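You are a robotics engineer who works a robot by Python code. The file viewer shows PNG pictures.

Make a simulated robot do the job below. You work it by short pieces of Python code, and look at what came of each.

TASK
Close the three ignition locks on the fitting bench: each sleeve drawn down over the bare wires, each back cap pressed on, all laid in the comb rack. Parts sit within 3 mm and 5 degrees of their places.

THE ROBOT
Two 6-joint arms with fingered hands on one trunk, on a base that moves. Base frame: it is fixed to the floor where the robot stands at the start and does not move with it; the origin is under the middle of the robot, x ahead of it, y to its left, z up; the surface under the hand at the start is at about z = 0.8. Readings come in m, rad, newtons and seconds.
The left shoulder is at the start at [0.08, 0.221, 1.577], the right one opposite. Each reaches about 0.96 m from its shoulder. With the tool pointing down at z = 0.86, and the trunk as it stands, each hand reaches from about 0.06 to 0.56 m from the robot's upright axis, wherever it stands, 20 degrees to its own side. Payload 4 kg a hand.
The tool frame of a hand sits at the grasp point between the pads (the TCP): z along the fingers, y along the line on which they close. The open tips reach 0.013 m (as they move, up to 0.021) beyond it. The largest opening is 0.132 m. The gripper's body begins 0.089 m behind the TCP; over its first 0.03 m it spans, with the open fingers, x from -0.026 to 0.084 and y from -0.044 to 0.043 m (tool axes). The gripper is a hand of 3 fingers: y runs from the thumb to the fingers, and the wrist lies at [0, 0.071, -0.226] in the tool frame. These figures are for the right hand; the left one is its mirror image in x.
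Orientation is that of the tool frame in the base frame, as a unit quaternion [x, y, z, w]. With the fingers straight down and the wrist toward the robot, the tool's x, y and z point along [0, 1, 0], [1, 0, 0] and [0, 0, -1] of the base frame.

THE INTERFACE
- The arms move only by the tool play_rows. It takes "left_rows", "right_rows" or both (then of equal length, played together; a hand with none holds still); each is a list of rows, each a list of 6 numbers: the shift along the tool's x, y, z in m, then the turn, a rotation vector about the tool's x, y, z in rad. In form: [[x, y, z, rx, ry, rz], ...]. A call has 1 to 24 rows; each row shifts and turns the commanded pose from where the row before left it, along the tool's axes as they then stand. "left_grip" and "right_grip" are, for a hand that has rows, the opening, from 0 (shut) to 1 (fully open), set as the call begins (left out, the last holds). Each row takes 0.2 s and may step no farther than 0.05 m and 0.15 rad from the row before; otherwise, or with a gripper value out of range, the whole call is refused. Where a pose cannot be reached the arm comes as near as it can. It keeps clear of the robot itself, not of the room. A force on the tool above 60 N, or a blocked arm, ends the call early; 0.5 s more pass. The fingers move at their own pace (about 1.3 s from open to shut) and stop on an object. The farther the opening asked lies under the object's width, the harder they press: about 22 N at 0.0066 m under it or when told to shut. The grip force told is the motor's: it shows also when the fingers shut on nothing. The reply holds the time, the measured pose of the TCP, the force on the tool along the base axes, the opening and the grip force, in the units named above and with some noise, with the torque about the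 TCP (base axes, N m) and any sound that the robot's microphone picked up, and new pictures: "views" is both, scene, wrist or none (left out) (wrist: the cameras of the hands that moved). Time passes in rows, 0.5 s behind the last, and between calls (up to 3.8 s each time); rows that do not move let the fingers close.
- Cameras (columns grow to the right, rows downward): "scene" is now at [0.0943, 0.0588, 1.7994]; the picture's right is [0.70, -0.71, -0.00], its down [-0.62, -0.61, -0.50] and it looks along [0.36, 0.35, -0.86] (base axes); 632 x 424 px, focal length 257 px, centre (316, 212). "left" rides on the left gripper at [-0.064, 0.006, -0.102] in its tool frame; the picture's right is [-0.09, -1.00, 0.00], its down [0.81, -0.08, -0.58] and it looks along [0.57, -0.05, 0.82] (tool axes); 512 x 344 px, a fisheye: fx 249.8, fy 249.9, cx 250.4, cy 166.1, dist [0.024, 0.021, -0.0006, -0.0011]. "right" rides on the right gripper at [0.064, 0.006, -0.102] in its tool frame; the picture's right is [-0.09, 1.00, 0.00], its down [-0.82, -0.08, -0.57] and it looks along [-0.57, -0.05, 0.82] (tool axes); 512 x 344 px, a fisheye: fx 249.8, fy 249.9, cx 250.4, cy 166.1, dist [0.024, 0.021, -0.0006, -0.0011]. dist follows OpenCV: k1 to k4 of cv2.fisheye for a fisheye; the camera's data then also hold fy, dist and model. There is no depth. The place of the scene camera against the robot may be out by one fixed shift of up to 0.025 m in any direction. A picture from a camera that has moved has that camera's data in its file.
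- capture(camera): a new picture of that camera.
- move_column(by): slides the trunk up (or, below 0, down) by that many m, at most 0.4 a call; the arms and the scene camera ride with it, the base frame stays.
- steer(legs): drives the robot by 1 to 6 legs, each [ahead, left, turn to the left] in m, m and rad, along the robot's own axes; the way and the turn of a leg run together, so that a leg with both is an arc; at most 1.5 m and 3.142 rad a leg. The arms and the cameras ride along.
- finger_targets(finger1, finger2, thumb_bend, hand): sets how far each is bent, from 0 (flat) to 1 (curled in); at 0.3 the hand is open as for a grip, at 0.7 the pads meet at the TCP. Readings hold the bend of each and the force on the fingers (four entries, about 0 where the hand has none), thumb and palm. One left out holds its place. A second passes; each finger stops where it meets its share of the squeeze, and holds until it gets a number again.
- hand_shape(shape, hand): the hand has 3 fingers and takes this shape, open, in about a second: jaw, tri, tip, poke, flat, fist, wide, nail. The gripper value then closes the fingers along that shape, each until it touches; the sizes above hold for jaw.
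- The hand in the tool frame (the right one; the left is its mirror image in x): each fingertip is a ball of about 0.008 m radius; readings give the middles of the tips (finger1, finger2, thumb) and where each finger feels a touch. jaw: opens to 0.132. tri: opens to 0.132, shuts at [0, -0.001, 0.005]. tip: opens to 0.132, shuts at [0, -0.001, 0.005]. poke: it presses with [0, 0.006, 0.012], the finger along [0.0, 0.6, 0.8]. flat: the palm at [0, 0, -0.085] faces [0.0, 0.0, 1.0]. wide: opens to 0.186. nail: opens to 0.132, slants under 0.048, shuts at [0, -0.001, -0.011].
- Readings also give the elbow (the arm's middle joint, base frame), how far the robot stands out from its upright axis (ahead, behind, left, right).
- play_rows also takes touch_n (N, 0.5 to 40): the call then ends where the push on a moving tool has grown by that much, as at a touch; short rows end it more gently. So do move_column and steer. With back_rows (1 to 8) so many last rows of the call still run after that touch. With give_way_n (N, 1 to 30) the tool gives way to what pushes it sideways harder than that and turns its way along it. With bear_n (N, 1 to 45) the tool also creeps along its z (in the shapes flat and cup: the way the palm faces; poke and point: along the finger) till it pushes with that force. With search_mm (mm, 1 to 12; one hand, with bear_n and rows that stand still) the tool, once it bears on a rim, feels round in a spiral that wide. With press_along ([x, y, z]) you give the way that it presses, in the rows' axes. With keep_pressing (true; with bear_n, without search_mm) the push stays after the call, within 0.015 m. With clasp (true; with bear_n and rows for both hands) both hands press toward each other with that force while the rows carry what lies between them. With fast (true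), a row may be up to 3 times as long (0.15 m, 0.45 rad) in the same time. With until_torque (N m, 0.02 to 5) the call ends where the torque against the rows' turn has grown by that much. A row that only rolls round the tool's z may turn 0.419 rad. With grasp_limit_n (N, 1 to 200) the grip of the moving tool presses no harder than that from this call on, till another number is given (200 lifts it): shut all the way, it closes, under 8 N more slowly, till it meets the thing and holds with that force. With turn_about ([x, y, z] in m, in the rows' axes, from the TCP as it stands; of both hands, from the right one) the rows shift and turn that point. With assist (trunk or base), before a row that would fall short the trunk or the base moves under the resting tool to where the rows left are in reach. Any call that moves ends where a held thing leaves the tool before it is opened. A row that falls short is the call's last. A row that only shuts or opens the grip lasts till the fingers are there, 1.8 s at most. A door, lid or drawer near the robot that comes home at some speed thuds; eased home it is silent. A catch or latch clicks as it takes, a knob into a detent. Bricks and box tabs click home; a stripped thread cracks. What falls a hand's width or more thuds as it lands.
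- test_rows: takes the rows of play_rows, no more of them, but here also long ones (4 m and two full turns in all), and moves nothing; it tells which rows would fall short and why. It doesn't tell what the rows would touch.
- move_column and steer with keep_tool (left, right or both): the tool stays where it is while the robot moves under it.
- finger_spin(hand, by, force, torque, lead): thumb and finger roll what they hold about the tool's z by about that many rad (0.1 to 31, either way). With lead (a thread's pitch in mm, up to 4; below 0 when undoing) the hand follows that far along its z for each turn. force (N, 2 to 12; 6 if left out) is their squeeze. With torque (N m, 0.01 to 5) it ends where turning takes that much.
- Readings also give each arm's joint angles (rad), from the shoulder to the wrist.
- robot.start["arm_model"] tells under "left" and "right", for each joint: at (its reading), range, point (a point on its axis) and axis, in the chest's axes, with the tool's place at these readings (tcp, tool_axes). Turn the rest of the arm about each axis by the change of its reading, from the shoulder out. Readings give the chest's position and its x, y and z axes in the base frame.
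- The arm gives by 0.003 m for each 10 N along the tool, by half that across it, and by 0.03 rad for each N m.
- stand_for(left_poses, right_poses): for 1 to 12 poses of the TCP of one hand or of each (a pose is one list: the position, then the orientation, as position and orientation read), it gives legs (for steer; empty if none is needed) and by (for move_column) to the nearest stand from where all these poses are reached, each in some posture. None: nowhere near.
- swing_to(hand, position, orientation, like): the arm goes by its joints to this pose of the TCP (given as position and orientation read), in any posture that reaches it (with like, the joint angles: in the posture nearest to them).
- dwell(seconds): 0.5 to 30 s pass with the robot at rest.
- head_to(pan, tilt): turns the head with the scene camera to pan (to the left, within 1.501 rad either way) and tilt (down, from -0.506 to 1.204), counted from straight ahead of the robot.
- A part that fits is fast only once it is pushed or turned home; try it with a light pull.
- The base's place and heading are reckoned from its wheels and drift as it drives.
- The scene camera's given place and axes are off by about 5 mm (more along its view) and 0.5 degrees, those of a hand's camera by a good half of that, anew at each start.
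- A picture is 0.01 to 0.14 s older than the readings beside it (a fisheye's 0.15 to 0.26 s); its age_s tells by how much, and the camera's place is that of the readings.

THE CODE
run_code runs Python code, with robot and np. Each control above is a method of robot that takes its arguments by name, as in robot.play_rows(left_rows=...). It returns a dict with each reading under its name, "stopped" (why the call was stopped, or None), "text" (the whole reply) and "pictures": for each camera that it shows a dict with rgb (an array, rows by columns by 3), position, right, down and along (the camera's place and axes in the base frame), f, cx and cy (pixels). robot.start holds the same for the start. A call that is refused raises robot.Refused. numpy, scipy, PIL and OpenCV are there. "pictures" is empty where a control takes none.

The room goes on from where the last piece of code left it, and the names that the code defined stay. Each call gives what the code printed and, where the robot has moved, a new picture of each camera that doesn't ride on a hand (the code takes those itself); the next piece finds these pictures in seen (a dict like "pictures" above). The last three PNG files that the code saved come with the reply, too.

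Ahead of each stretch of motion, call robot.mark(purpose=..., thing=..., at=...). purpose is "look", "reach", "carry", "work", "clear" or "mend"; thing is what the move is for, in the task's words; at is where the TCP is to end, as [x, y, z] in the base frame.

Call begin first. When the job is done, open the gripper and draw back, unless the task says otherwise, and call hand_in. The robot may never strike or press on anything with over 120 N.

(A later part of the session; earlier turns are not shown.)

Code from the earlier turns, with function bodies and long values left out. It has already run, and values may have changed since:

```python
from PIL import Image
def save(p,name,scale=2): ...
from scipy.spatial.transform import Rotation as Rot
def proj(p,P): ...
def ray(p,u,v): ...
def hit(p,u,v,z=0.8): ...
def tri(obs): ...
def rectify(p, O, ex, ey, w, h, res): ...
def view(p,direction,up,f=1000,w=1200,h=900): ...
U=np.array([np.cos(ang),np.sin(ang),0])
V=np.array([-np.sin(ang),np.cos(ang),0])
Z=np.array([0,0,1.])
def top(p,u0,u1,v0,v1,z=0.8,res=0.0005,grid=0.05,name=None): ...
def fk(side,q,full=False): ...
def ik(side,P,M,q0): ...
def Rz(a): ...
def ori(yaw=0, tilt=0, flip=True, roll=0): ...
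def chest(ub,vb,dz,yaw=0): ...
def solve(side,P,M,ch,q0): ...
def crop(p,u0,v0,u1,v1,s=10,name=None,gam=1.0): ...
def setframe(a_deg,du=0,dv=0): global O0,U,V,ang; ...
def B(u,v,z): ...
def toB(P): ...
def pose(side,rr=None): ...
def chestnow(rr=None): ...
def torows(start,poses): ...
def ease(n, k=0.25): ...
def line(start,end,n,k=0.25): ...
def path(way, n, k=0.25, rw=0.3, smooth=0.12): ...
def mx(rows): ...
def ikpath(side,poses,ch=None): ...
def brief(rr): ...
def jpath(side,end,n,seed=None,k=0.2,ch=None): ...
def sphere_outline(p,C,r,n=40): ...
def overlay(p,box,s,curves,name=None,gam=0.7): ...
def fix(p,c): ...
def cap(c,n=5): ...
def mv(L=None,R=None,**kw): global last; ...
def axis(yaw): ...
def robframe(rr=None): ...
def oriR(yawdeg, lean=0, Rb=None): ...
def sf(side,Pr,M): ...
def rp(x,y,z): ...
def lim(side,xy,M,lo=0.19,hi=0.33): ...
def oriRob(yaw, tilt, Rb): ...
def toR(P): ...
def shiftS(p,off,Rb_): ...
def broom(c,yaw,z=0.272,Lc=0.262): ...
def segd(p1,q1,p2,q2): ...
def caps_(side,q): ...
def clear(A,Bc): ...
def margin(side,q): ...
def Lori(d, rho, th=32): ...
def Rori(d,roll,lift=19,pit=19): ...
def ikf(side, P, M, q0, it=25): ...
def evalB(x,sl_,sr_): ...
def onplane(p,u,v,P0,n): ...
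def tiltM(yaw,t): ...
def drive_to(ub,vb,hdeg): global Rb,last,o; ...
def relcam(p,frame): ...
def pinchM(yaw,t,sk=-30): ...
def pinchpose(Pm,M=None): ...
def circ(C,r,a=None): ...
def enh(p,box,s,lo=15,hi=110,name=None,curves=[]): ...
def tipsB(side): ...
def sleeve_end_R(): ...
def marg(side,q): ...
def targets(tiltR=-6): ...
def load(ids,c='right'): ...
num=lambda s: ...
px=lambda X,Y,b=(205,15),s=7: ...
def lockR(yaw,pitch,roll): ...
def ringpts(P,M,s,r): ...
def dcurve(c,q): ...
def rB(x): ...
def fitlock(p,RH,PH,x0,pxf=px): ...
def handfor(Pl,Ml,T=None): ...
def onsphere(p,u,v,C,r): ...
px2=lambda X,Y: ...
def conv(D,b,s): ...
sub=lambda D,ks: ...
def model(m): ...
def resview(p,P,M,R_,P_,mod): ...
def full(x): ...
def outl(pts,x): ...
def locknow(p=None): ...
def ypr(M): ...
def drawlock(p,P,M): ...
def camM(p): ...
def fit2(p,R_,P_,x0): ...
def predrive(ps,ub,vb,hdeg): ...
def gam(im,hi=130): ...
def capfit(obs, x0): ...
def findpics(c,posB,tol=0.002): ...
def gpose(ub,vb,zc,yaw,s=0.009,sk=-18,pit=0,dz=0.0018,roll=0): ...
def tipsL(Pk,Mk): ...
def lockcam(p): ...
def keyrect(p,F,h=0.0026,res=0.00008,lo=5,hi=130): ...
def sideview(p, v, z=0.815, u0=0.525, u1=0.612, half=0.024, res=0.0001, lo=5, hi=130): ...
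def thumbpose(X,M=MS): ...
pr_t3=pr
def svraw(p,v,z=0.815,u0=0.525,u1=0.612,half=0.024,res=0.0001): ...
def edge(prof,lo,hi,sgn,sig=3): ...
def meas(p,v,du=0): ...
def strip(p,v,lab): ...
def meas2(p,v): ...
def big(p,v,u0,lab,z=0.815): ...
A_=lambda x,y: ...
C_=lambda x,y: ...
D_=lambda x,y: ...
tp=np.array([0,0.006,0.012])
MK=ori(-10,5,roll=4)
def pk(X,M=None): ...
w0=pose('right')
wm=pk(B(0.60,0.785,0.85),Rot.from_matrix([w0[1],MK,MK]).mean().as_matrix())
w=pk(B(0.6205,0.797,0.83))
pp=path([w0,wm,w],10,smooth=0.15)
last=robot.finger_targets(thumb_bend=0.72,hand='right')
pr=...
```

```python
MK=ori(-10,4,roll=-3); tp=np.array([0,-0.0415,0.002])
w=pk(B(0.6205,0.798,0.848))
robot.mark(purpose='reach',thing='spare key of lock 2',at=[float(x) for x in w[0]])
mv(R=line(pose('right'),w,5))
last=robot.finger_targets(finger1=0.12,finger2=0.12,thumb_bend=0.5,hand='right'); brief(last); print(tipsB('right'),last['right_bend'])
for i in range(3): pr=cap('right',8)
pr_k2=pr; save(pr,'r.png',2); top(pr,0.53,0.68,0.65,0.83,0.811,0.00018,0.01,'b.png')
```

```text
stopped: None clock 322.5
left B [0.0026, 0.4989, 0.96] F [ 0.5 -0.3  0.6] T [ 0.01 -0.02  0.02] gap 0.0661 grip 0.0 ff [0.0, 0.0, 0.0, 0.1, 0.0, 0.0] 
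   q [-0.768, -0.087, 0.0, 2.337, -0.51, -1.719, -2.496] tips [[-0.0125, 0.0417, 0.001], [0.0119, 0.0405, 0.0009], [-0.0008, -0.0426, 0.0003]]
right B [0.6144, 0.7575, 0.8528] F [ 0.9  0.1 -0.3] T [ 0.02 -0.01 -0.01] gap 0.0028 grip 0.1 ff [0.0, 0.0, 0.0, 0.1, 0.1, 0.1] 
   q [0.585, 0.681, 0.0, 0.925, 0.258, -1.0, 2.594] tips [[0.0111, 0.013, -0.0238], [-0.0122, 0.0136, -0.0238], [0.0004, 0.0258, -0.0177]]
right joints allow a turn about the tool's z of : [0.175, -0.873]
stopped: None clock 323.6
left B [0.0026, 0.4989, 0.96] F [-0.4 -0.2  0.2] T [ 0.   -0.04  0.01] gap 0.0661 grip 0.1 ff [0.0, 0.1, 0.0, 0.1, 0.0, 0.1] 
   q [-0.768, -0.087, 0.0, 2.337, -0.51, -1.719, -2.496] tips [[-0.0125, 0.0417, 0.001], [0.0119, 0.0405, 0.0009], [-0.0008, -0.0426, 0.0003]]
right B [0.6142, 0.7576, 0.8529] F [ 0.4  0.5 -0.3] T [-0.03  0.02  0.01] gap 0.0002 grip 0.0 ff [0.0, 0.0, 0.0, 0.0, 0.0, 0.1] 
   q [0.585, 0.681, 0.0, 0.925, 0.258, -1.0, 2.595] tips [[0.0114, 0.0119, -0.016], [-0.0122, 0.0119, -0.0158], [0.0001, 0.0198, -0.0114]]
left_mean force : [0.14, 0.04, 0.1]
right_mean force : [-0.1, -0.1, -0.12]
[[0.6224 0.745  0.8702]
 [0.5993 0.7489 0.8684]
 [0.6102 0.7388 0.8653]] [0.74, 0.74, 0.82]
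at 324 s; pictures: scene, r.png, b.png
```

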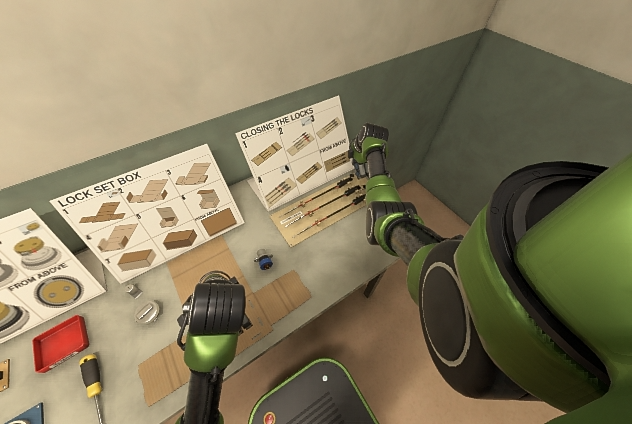

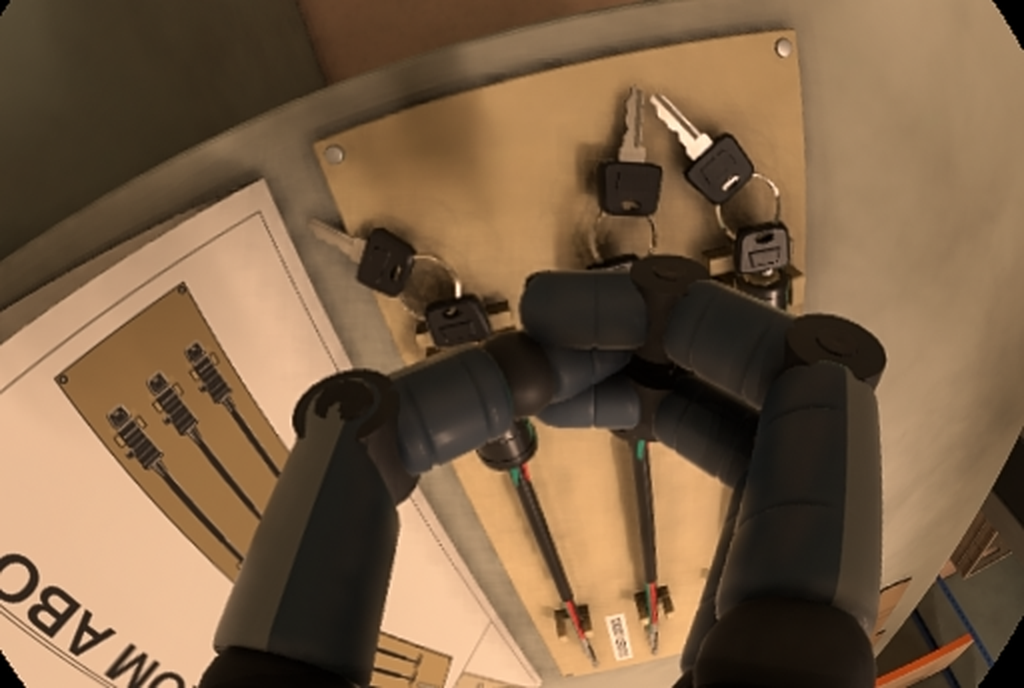

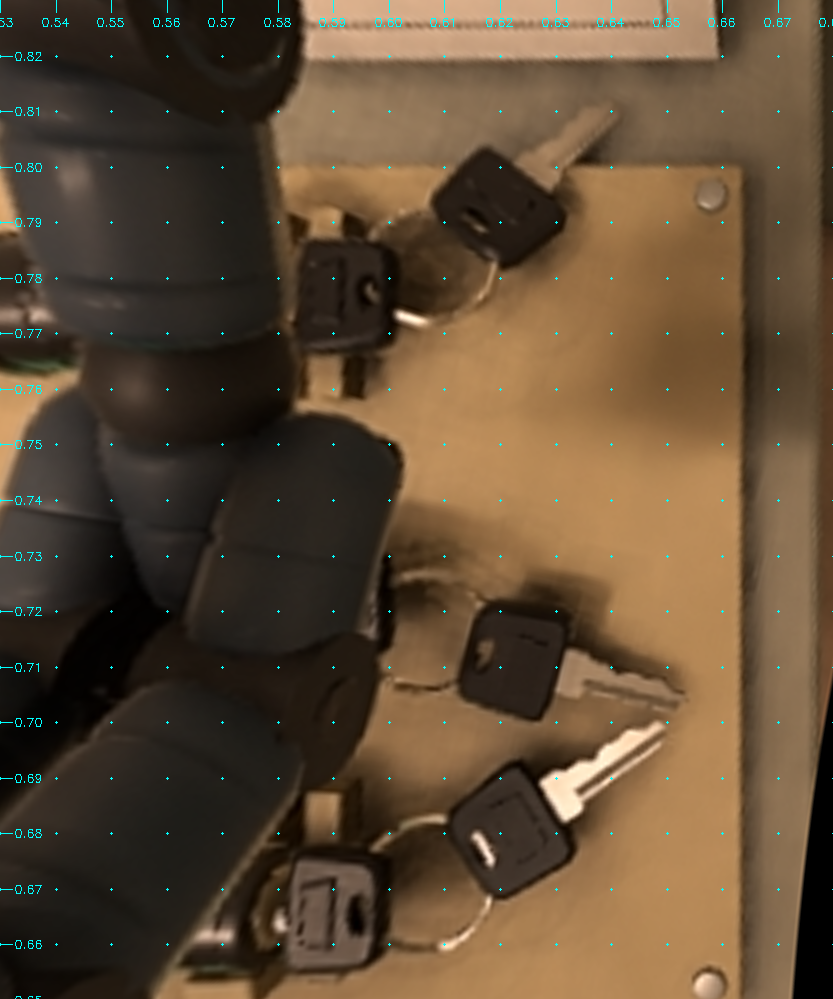

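```python
robot.mark(purpose='mend',thing='right hand',at=[float(x) for x in pose('right')[0]])
last=robot.hand_shape(shape='jaw',hand='right'); brief(last); print(tipsB('right'),last['right_bend'])
for i in range(3): pr=cap('right',8)
save(pr,'r.png',2)
```

```text
stopped: None clock 324.5
left B [0.0026, 0.4989, 0.96] F [-0.1 -0.6  0. ] T [-0.01  0.02 -0.01] gap 0.0661 grip 0.2 ff [0.1, 0.0, 0.0, 0.0, 0.0, 0.0] 
   q [-0.768, -0.087, 0.0, 2.337, -0.51, -1.719, -2.496] tips [[-0.0125, 0.0417, 0.001], [0.0119, 0.0405, 0.0009], [-0.0008, -0.0426, 0.0003]]
right B [0.6142, 0.7576, 0.8529] F [-0.1 -0.8 -0.6] T [ 0.    0.   -0.03] gap 0.1296 grip 0.1 ff [0.0, 0.1, 0.0, 0.0, 0.0, 0.0] 
   q [0.585, 0.681, 0.0, 0.925, 0.258, -1.0, 2.595] tips [[0.0116, 0.0703, 0.0059], [-0.0119, 0.0696, 0.0061], [-0.0001, -0.0726, 0.0046]]
[[0.6138 0.6862 0.8513]
 [0.5909 0.6908 0.8495]
 [0.6269 0.8288 0.8447]] [0.32, 0.32, 0.3]
at 325 s; pictures: scene, r.png
```

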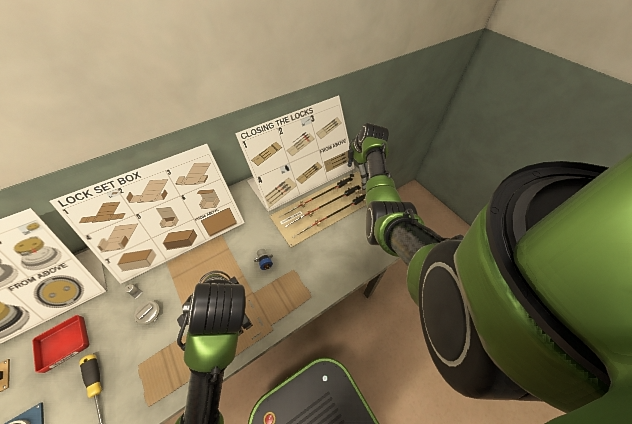

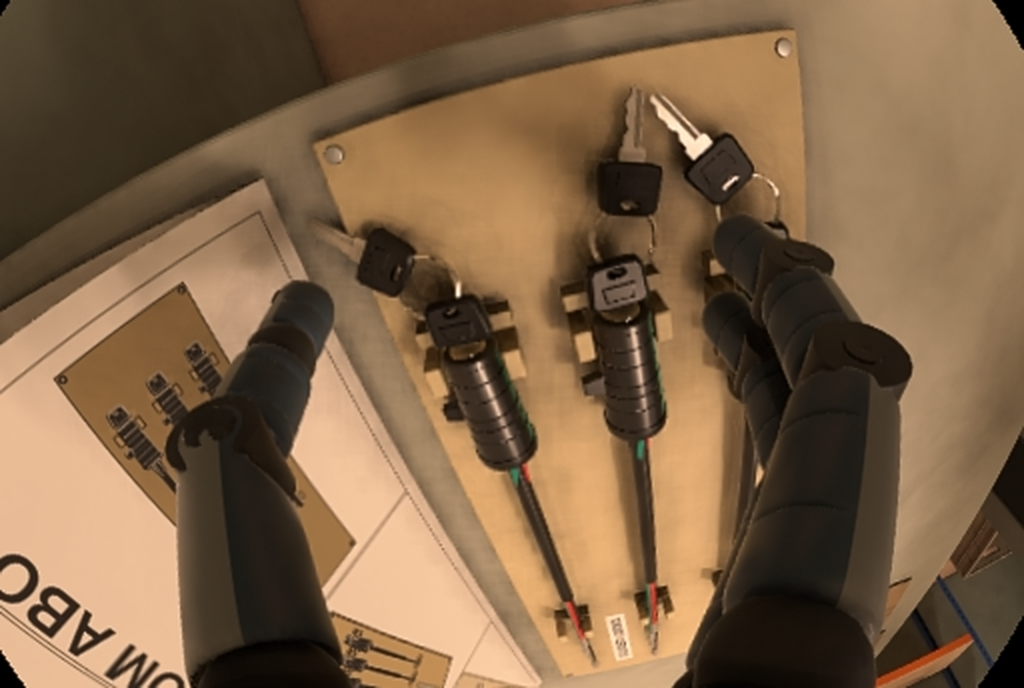

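```python
pr_f=pr; print(np.round(toB(pr['position']),4))
enh(pr,(200,135,285,245),9,5,130,'a.png'); enh(pr,(272,115,350,230),9,5,150,'b.png'); top(pr,0.53,0.67,0.69,0.82,0.8115,0.00014,0.01,'c.png')
```

```text
[0.6709 0.7463 0.9588]
at 325 s; pictures: a.png, b.png, c.png
```

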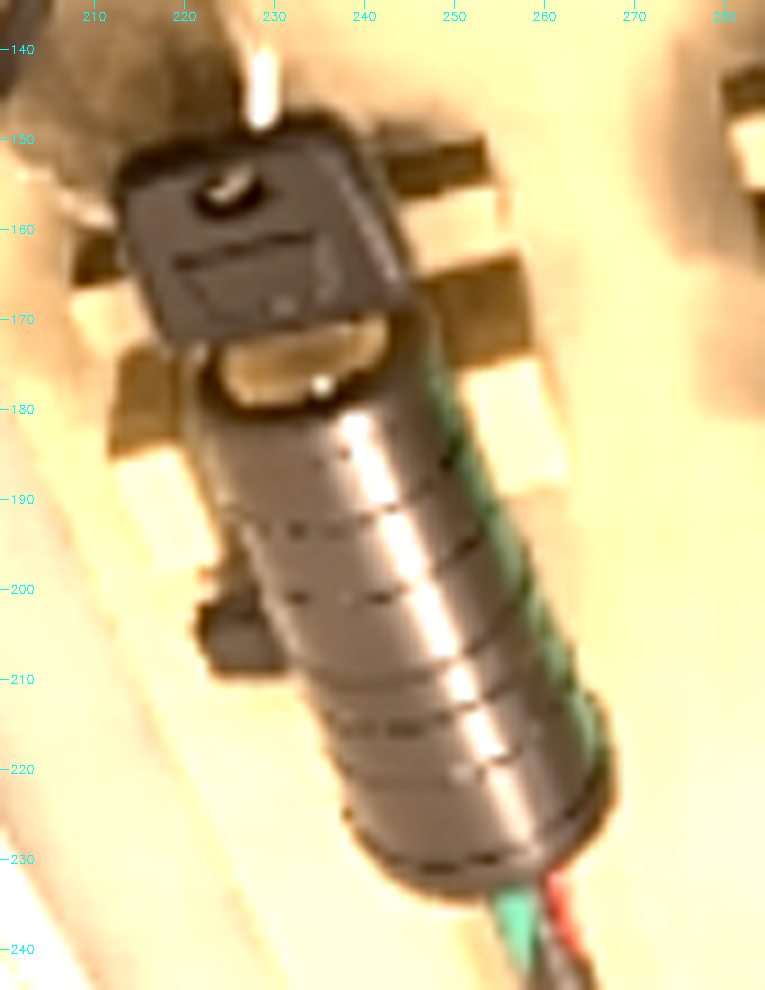

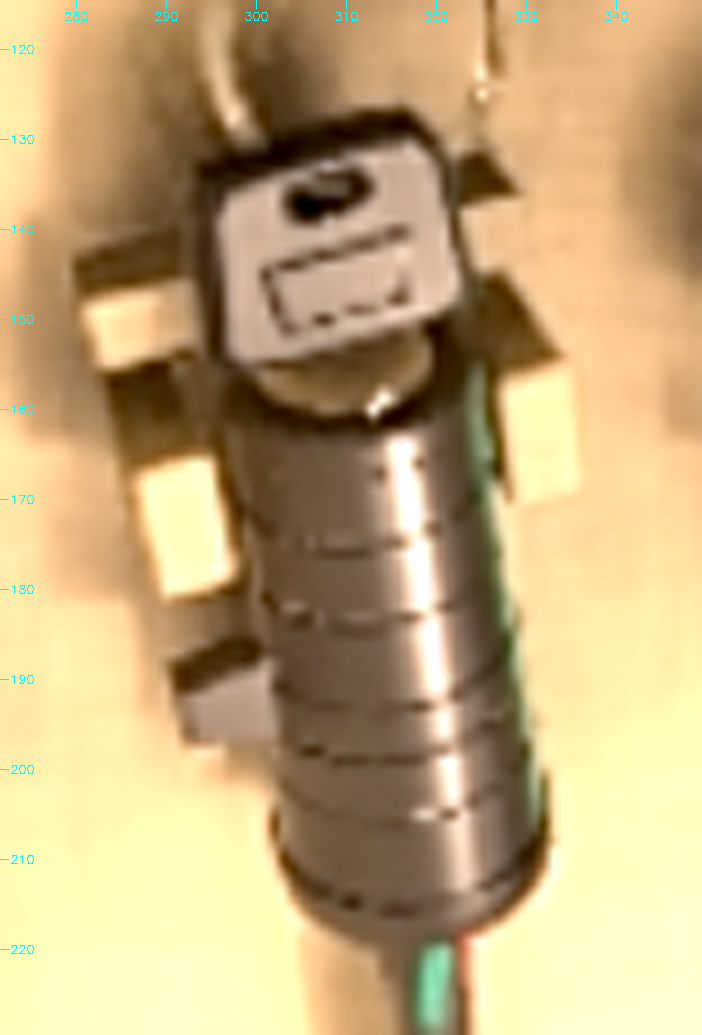

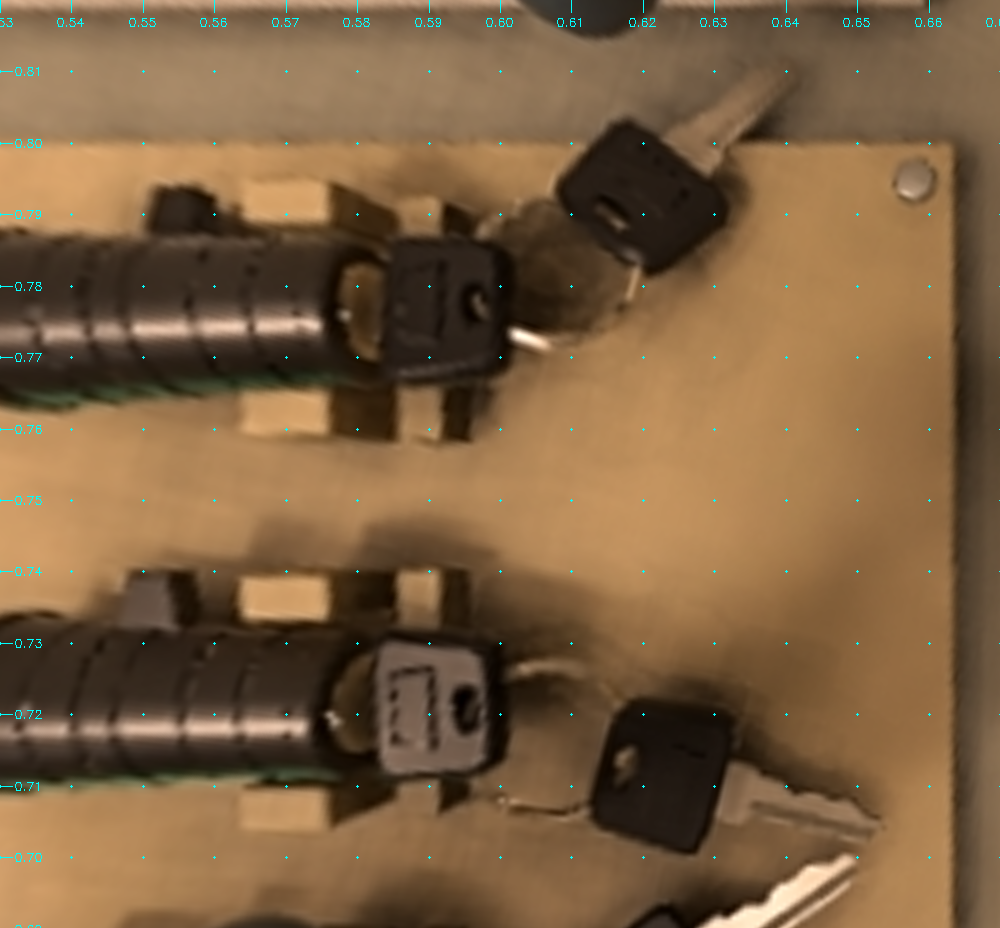

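```python
MK=ori(-10,2,roll=-7); tp=np.array(last['right_fingertips'][2])
w0=pose('right'); w1=pk(B(0.6215,0.7948,0.832)); w2=pk(B(0.6215,0.7948,0.8175))
print([np.round(toB(w2[0]+w2[1]@np.array(t)),3).tolist() for t in last['right_fingertips']], np.round(ikpath('right',[w1,w2,pk(B(0.626,0.776,0.819))]),2))
robot.mark(purpose='reach',thing='spare key of lock 2',at=[float(x) for x in w2[0]])
mv(R=path([w0,pk(B(0.623,0.802,0.841)),w1],6,smooth=0.15))
for i in range(2): pr=cap('right',8)
print(tipsB('right')); enh(pr,(90,90,260,260),6,5,150,'a.png',[proj(pr,np.array([pose('right')[0]+pose('right')[1]@tp-k*Z for k in (0,0.01,0.0205)]))]); top(pr,0.56,0.67,0.69,0.82,0.8115,0.00014,0.01,'c.png')
```

```text
[[0.608, 0.653, 0.834], [0.585, 0.658, 0.833], [0.622, 0.795, 0.818]] [[ 0.6   0.66  0.    0.95  0.25 -1.08  2.6   0.  ]
 [ 0.61  0.66  0.    0.89  0.26 -1.04  2.58  0.  ]
 [ 0.63  0.62  0.    0.98  0.27 -1.08  2.57  0.  ]]
stopped: None clock 326.2
left B [0.0025, 0.4989, 0.96] F [-0.8  0.1 -0.1] T [ 0.01  0.02 -0.01] gap 0.0661 grip 0.1 ff [0.0, 0.1, 0.1, 0.0, 0.1, 0.0] 
   q [-0.766, -0.087, 0.0, 2.337, -0.51, -1.719, -2.496] tips [[-0.0125, 0.0417, 0.001], [0.0119, 0.0405, 0.0009], [-0.0008, -0.0426, 0.0003]]
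right B [0.6069, 0.7243, 0.8465] F [ 0.5 -0.1 -0.6] T [ 0.01 -0.01  0.  ] gap 0.1317 grip 0.1 ff [0.1, 0.1, 0.0, 0.0, 0.0, 0.0] 
   q [0.609, 0.632, 0.0, 1.0, 0.255, -1.107, 2.597] tips [[0.0122, 0.0739, 0.0055], [-0.012, 0.0735, 0.0052], [-0.0007, -0.0753, 0.0043]]
right joints allow a turn about the tool's z of : [0.175, -0.873]
[[0.6066 0.6493 0.8504]
 [0.5828 0.6537 0.8498]
 [0.619  0.7975 0.8331]]
at 326 s; pictures: scene, a.png, c.png
```

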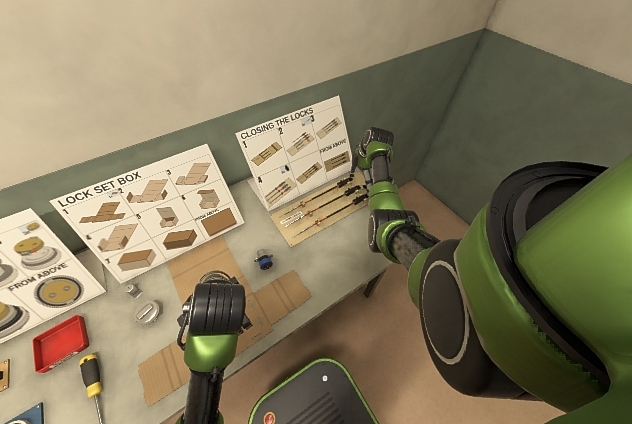

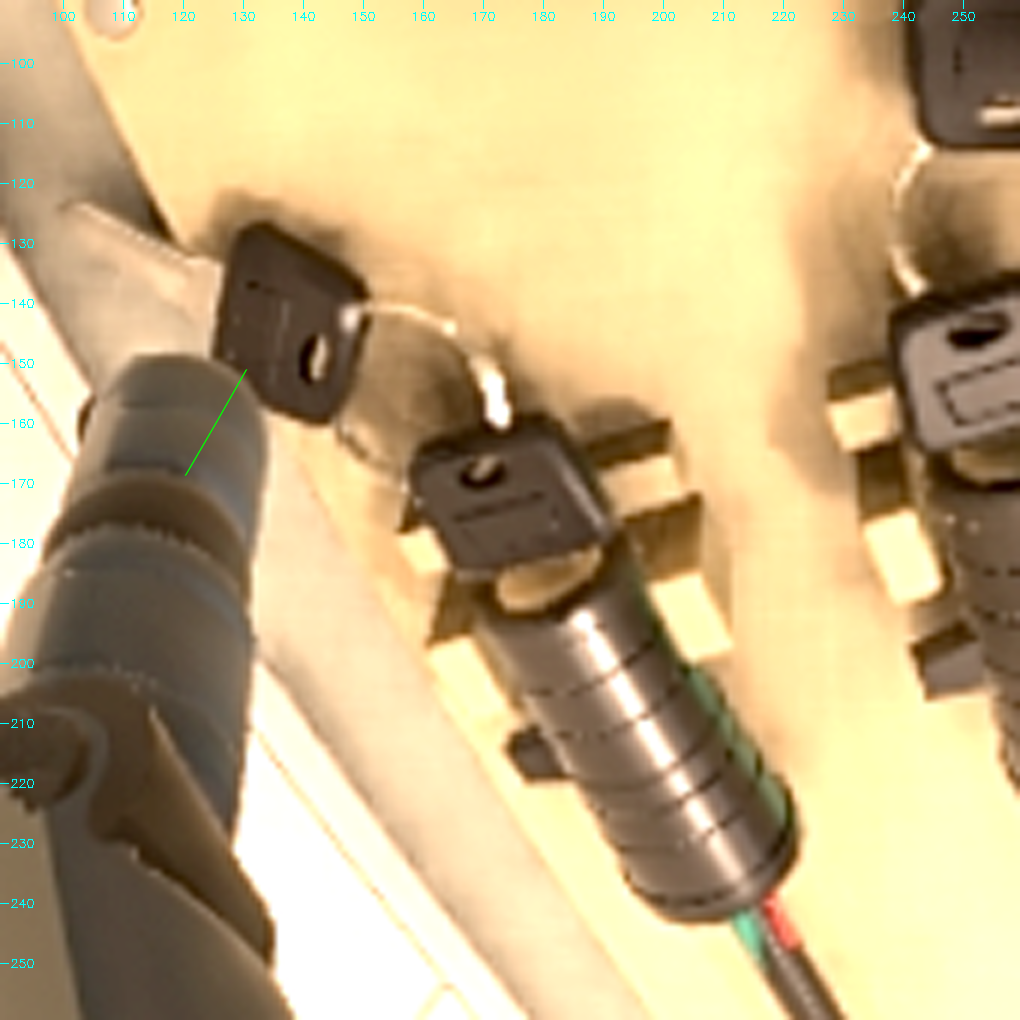

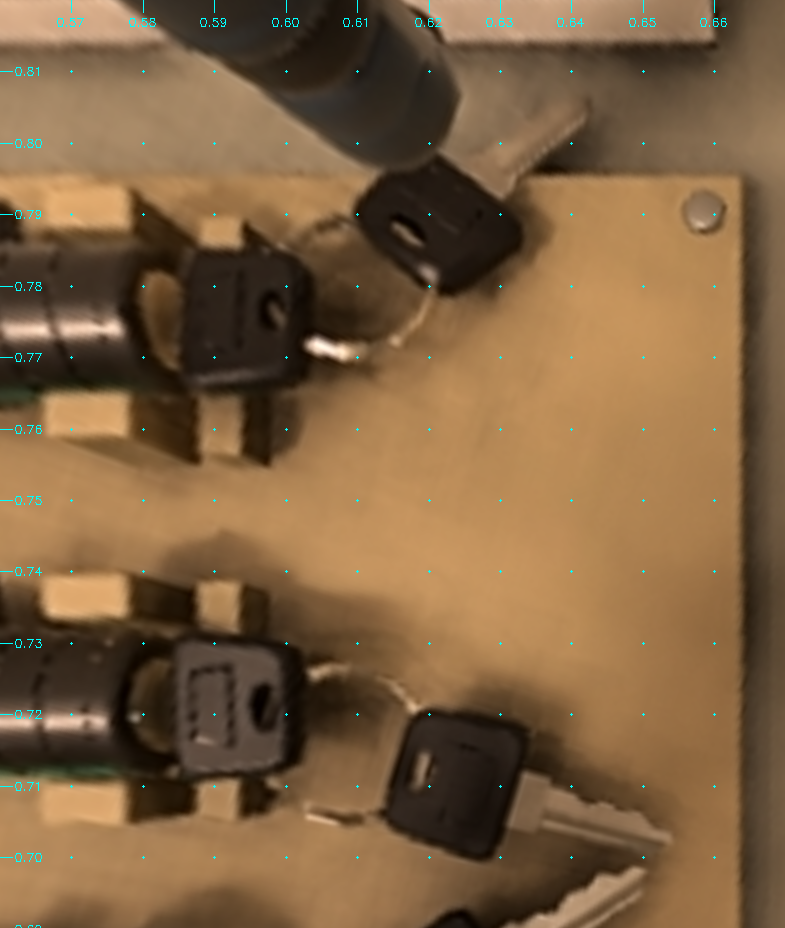

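```python
tp=np.array(last['right_fingertips'][2]); w0=pose('right')
w1=pk(B(0.622,0.7918,0.826),w0[1]); w2=pk(B(0.622,0.7918,0.8165),w0[1])
pp=line(w0,w1,3)+[(w1[0]+(w2[0]-w1[0])*k/7,w0[1]) for k in range(1,8)]
mv(R=pp,touch_n=1.8); print(tipsB('right'))
for i in range(2): pr=cap('right',8)
enh(pr,(90,90,260,260),6,5,150,'a.png'); top(pr,0.53,0.67,0.69,0.82,0.8115,0.00014,0.01,'c.png')
```

```text
stopped: stopped in row 10 (right hand): the force on the tool changed by as much as was asked; the commanded pose now lies on the row's line, as far along as the tool got clock 328.7
left B [0.0027, 0.4991, 0.9598] F [-0.6 -0.8  0.3] T [-0.03 -0.03 -0.03] gap 0.0661 grip 0.1 ff [0.1, 0.0, 0.1, 0.0, 0.0, 0.0] 
   q [-0.766, -0.087, 0.0, 2.337, -0.51, -1.719, -2.496] tips [[-0.0125, 0.0417, 0.001], [0.0119, 0.0405, 0.0009], [-0.0008, -0.0426, 0.0003]]
right B [0.6119, 0.7174, 0.8341] F [1.  0.1 1. ] T [ 0.09 -0.    0.01] gap 0.1318 grip 0.0 ff [0.1, 0.0, 0.1, 0.1, 1.2, 0.0] 
   q [0.62, 0.625, 0.0, 0.976, 0.267, -1.075, 2.574] tips [[0.0122, 0.0739, 0.0055], [-0.012, 0.0735, 0.0052], [-0.0007, -0.0753, 0.0043]]
right_touch : [None, None, [-0.0023, -0.0745, 0.0125]]
right joints allow a turn about the tool's z of : [0.349, -0.873]
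stopped in row 10 (right hand) : the force on the tool changed by as much as was asked; the commanded pose now lies on the row's line, as far along as the tool got
[[0.6114 0.6424 0.8378]
 [0.5876 0.6469 0.8372]
 [0.6242 0.7906 0.8209]]
at 329 s; pictures: scene, a.png, c.png
```

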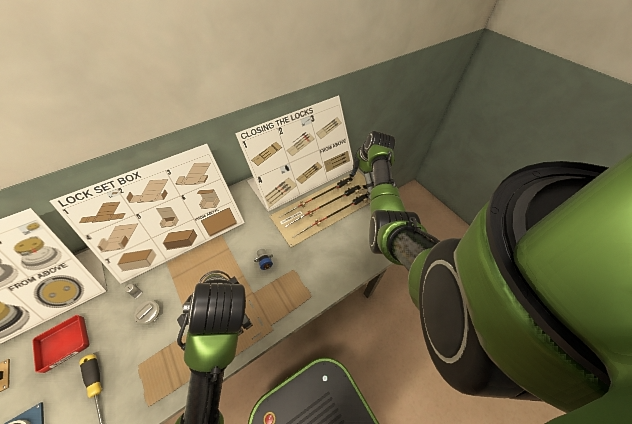

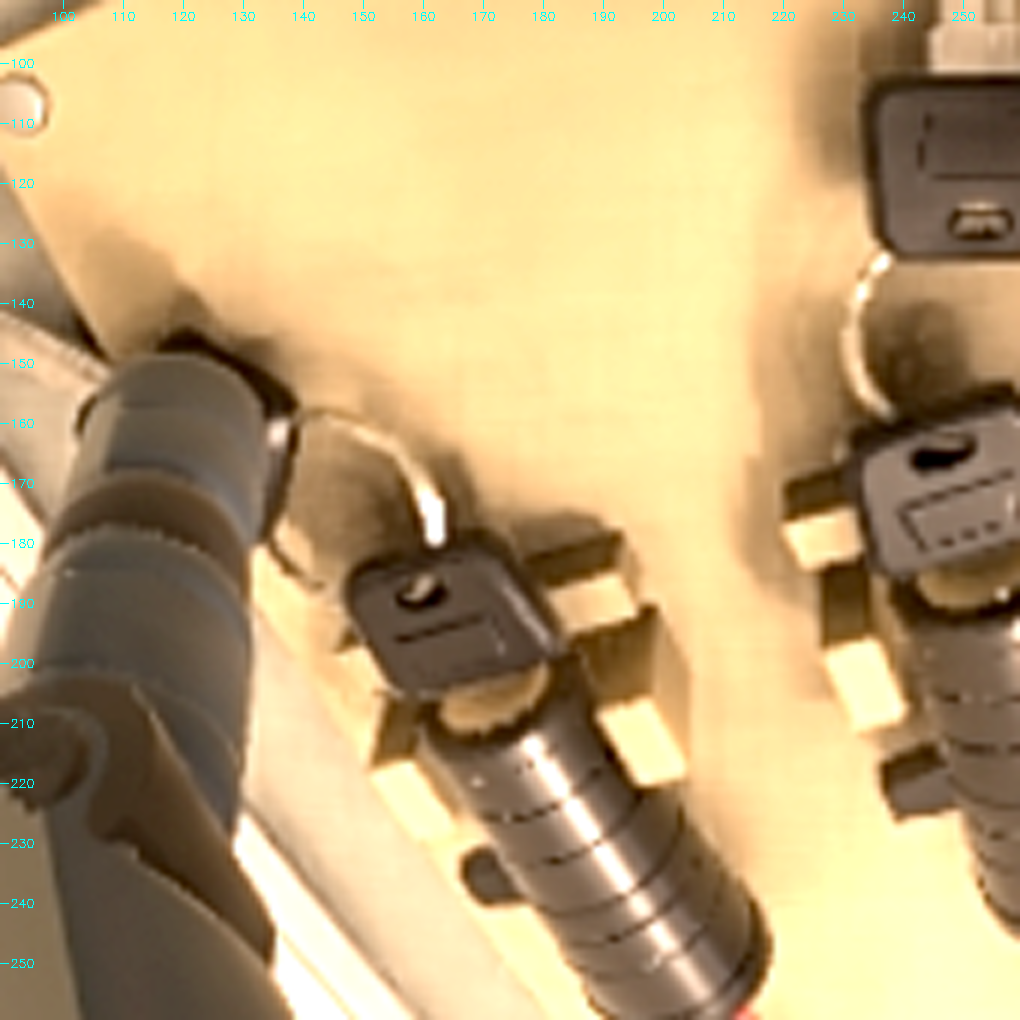

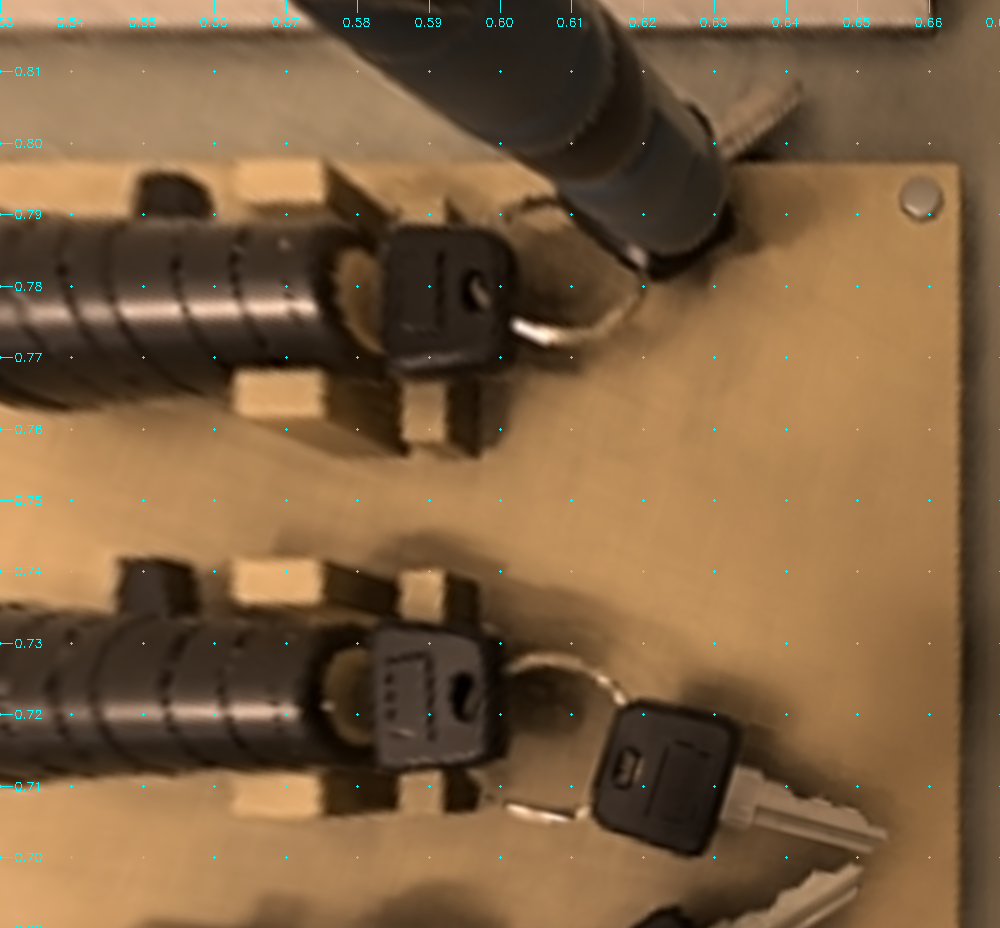

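```python
P,M=pose('right')
def arc(P,M,R,a0,a1,n):
    return [(P+R*((np.cos(np.radians(a))-np.cos(np.radians(a0)))*U+(np.sin(np.radians(a))-np.sin(np.radians(a0)))*V),M) for a in a0+(a1-a0)*np.array(ease(n,0.25))]
pp=arc(P,M,0.0265,32,-3,8)
robot.mark(purpose='work',thing='spare key of lock 2',at=[float(x) for x in pp[-1][0]])
mv(R=pp,bear_n=1.8); print(tipsB('right'))
for i in range(2): pr=cap('right',8)
enh(pr,(60,90,260,290),5,5,150,'a.png'); top(pr,0.53,0.67,0.69,0.82,0.8115,0.00014,0.01,'c.png')
```

```text
stopped: None clock 331.0
left B [0.0025, 0.4989, 0.96] F [-0.3 -0.1  1. ] T [-0.04 -0.   -0.01] gap 0.0661 grip 0.1 ff [0.1, 0.0, 0.1, 0.0, 0.0, 0.1] 
   q [-0.766, -0.087, 0.0, 2.337, -0.51, -1.719, -2.496] tips [[-0.0125, 0.0417, 0.001], [0.0119, 0.0405, 0.0009], [-0.0008, -0.0426, 0.0003]]
right B [0.6155, 0.7026, 0.8327] F [-0.3  0.   0.8] T [0.05 0.02 0.  ] gap 0.1318 grip 0.0 ff [0.0, 0.0, 0.0, 0.0, 0.8, 0.0] 
   q [0.641, 0.59, 0.0, 1.035, 0.274, -1.105, 2.56] tips [[0.0122, 0.0739, 0.0055], [-0.012, 0.0735, 0.0052], [-0.0007, -0.0753, 0.0043]]
right_touch : [None, None, [-0.0057, -0.0819, 0.0099]]
right joints allow a turn about the tool's z of : [0.349, -1.047]
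[[0.6149 0.6276 0.8364]
 [0.5912 0.632  0.8358]
 [0.6278 0.7758 0.8195]]
at 331 s; pictures: scene, a.png, c.png
```

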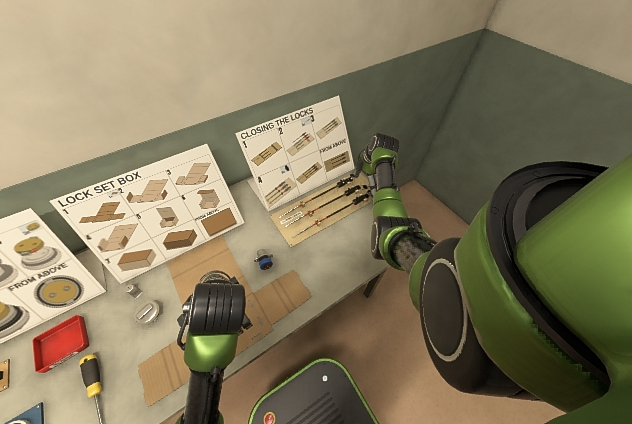

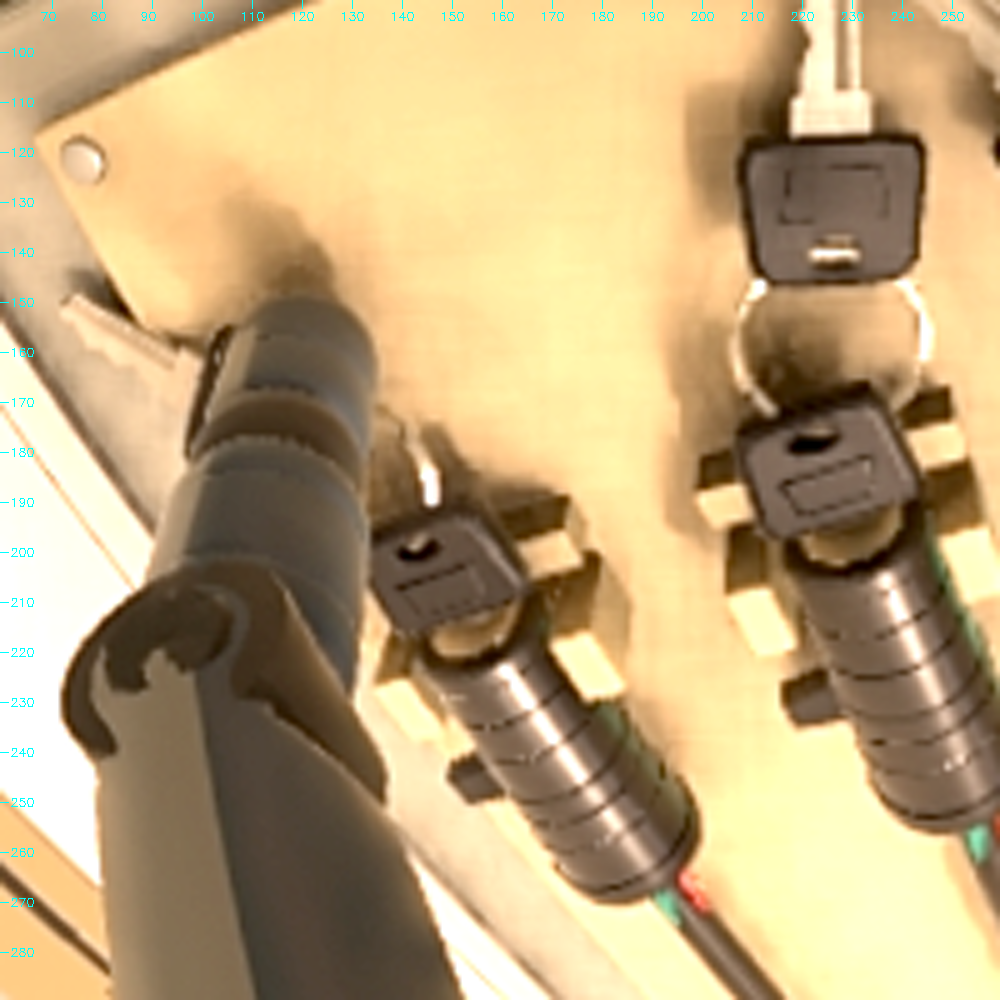

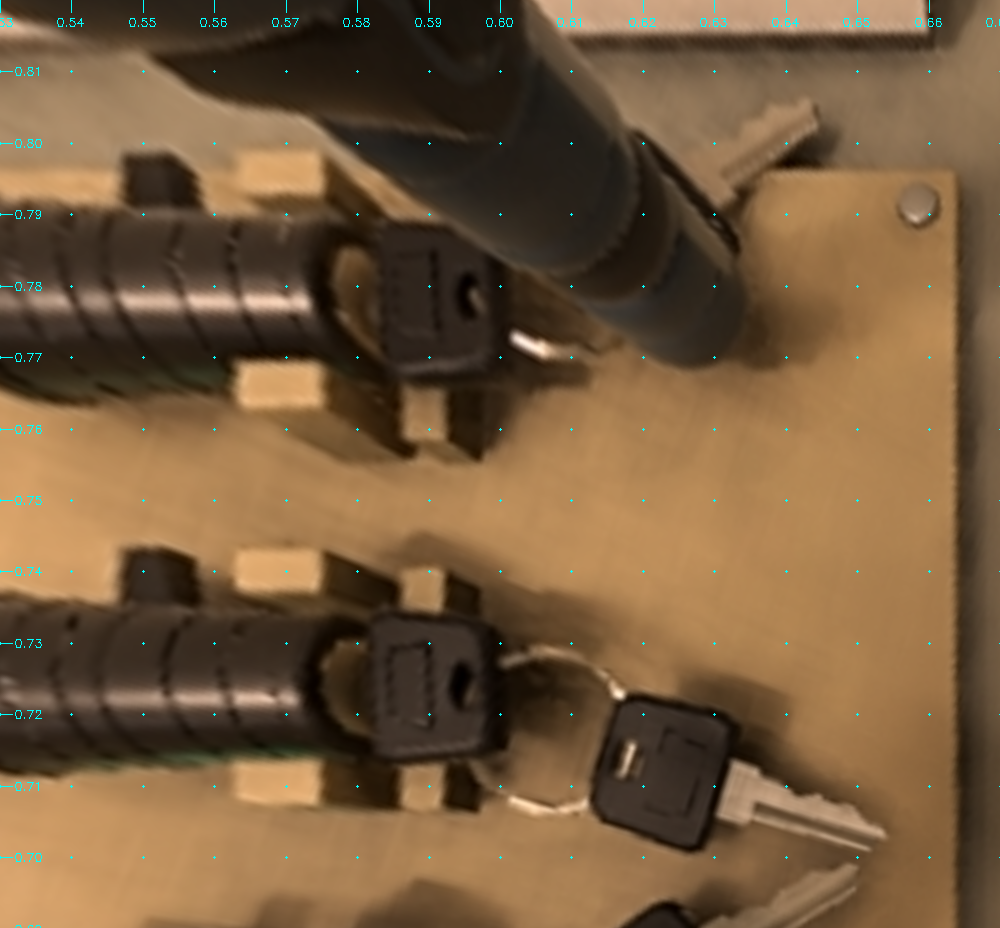

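```python
pr_k3=pr; print(np.round(toB(pr['position']),4))
a_=np.vstack([sideview(pr,0.7755,lo=5,hi=170)[0],sideview(pr_t3,0.777,lo=5,hi=170)[0]]); Image.fromarray(a_).save('a.png')
a_=np.vstack([sideview(pr,0.7225,lo=5,hi=170)[0],sideview(pr_f,0.7755,lo=5,hi=170)[0]]); Image.fromarray(a_).save('b.png')
```

```text
[0.6771 0.6984 0.9355]
at 331 s; pictures: a.png, b.png
```

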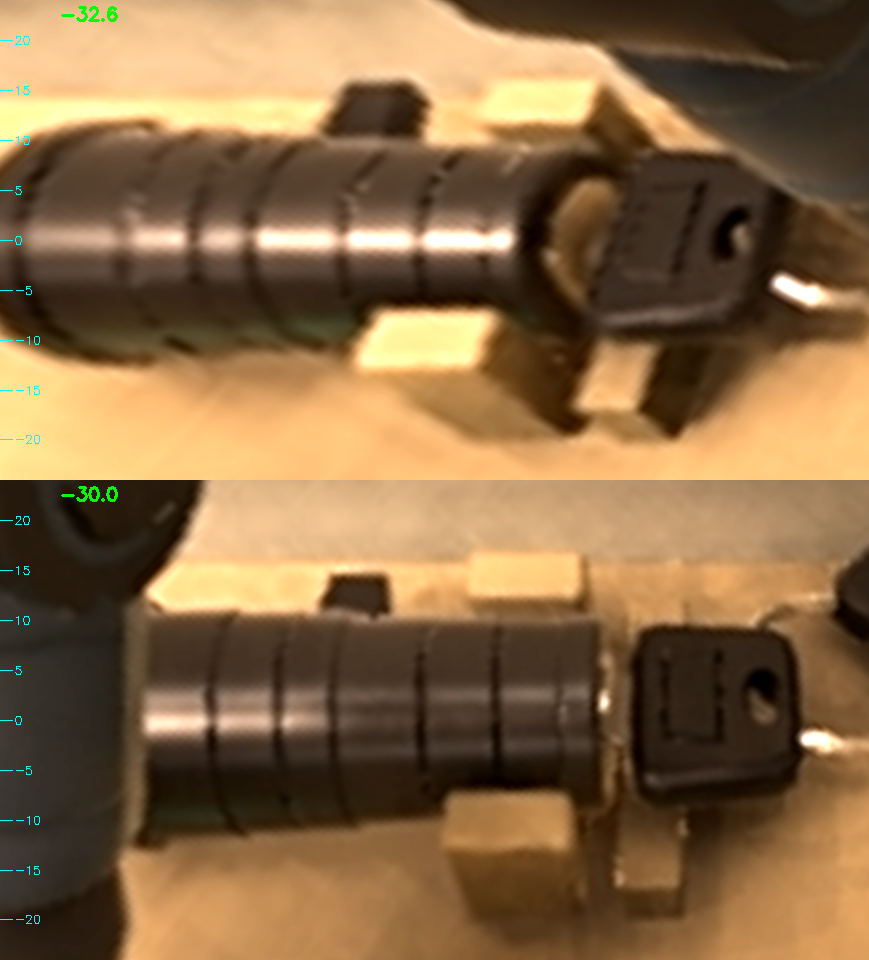

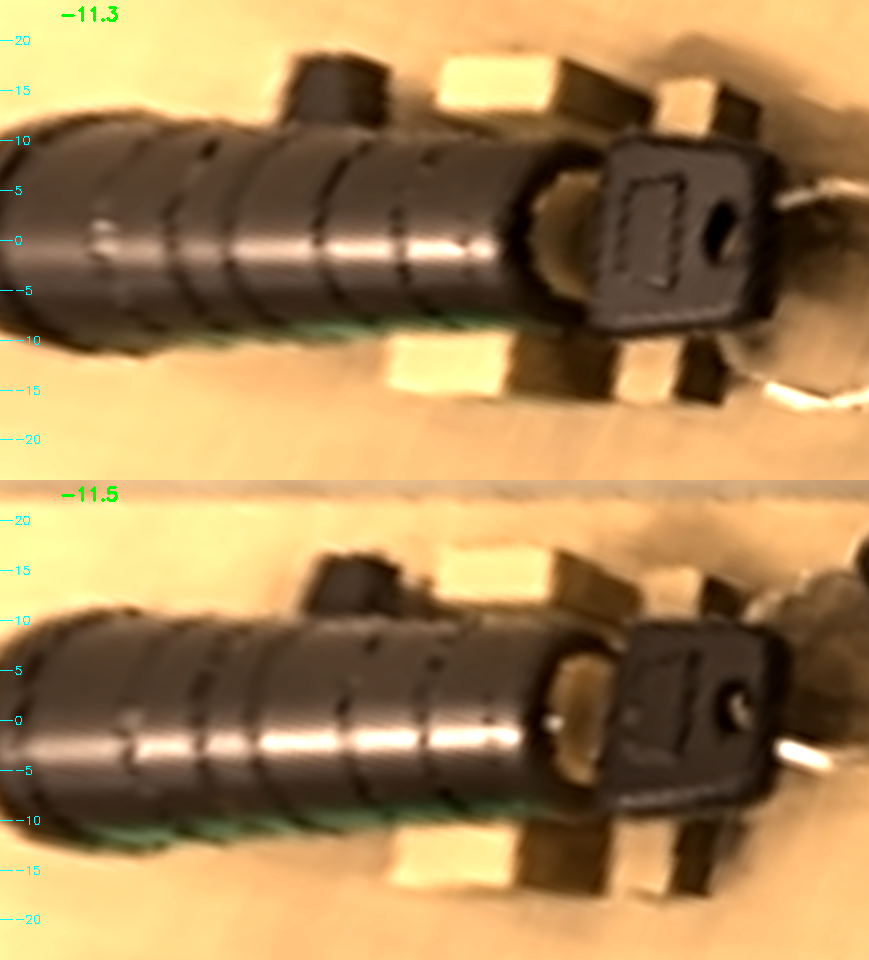

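```python
P,M=pose('right'); w=(P+0.016*Z+0.004*U,M)
robot.mark(purpose='clear',thing='spare key of lock 2',at=[float(x) for x in w[0]])
mv(R=line((P,M),w,4)); print(tipsB('right'))
for i in range(4): pr=cap('right',8)
pr_k4=pr; print(np.round(toB(pr['position']),4))
a_=np.vstack([sideview(pr,0.7755,lo=5,hi=170)[0],sideview(pr,0.7225,lo=5,hi=170)[0]]); Image.fromarray(a_).save('a.png')
top(pr,0.53,0.67,0.64,0.82,0.8115,0.00017,0.01,'c.png'); save(pr,'r.png',2)
```

```text
stopped: None clock 332.2
left B [0.0025, 0.4989, 0.96] F [ 0.9 -0.4  0.9] T [0.02 0.03 0.02] gap 0.0661 grip 0.1 ff [0.0, 0.1, 0.0, 0.0, 0.1, 0.1] 
   q [-0.766, -0.087, 0.0, 2.337, -0.51, -1.719, -2.496] tips [[-0.0125, 0.0417, 0.001], [0.0119, 0.0405, 0.0009], [-0.0008, -0.0426, 0.0003]]
right B [0.6189, 0.703, 0.8491] F [-0.   0.5  0.4] T [-0.   -0.03  0.01] gap 0.13 grip 0.2 ff [0.0, 0.0, 0.0, 0.0, 0.0, 0.0] 
   q [0.644, 0.595, 0.0, 1.068, 0.271, -1.147, 2.567] tips [[0.0122, 0.0739, 0.0055], [-0.012, 0.0735, 0.0052], [-0.0001, -0.0748, 0.0037]]
right joints allow a turn about the tool's z of : [0.349, -1.047]
[[0.6184 0.628  0.8531]
 [0.5947 0.6325 0.8525]
 [0.6316 0.7757 0.8363]]
[0.681  0.698  0.9512]
at 332 s; pictures: scene, a.png, c.png, r.png
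```

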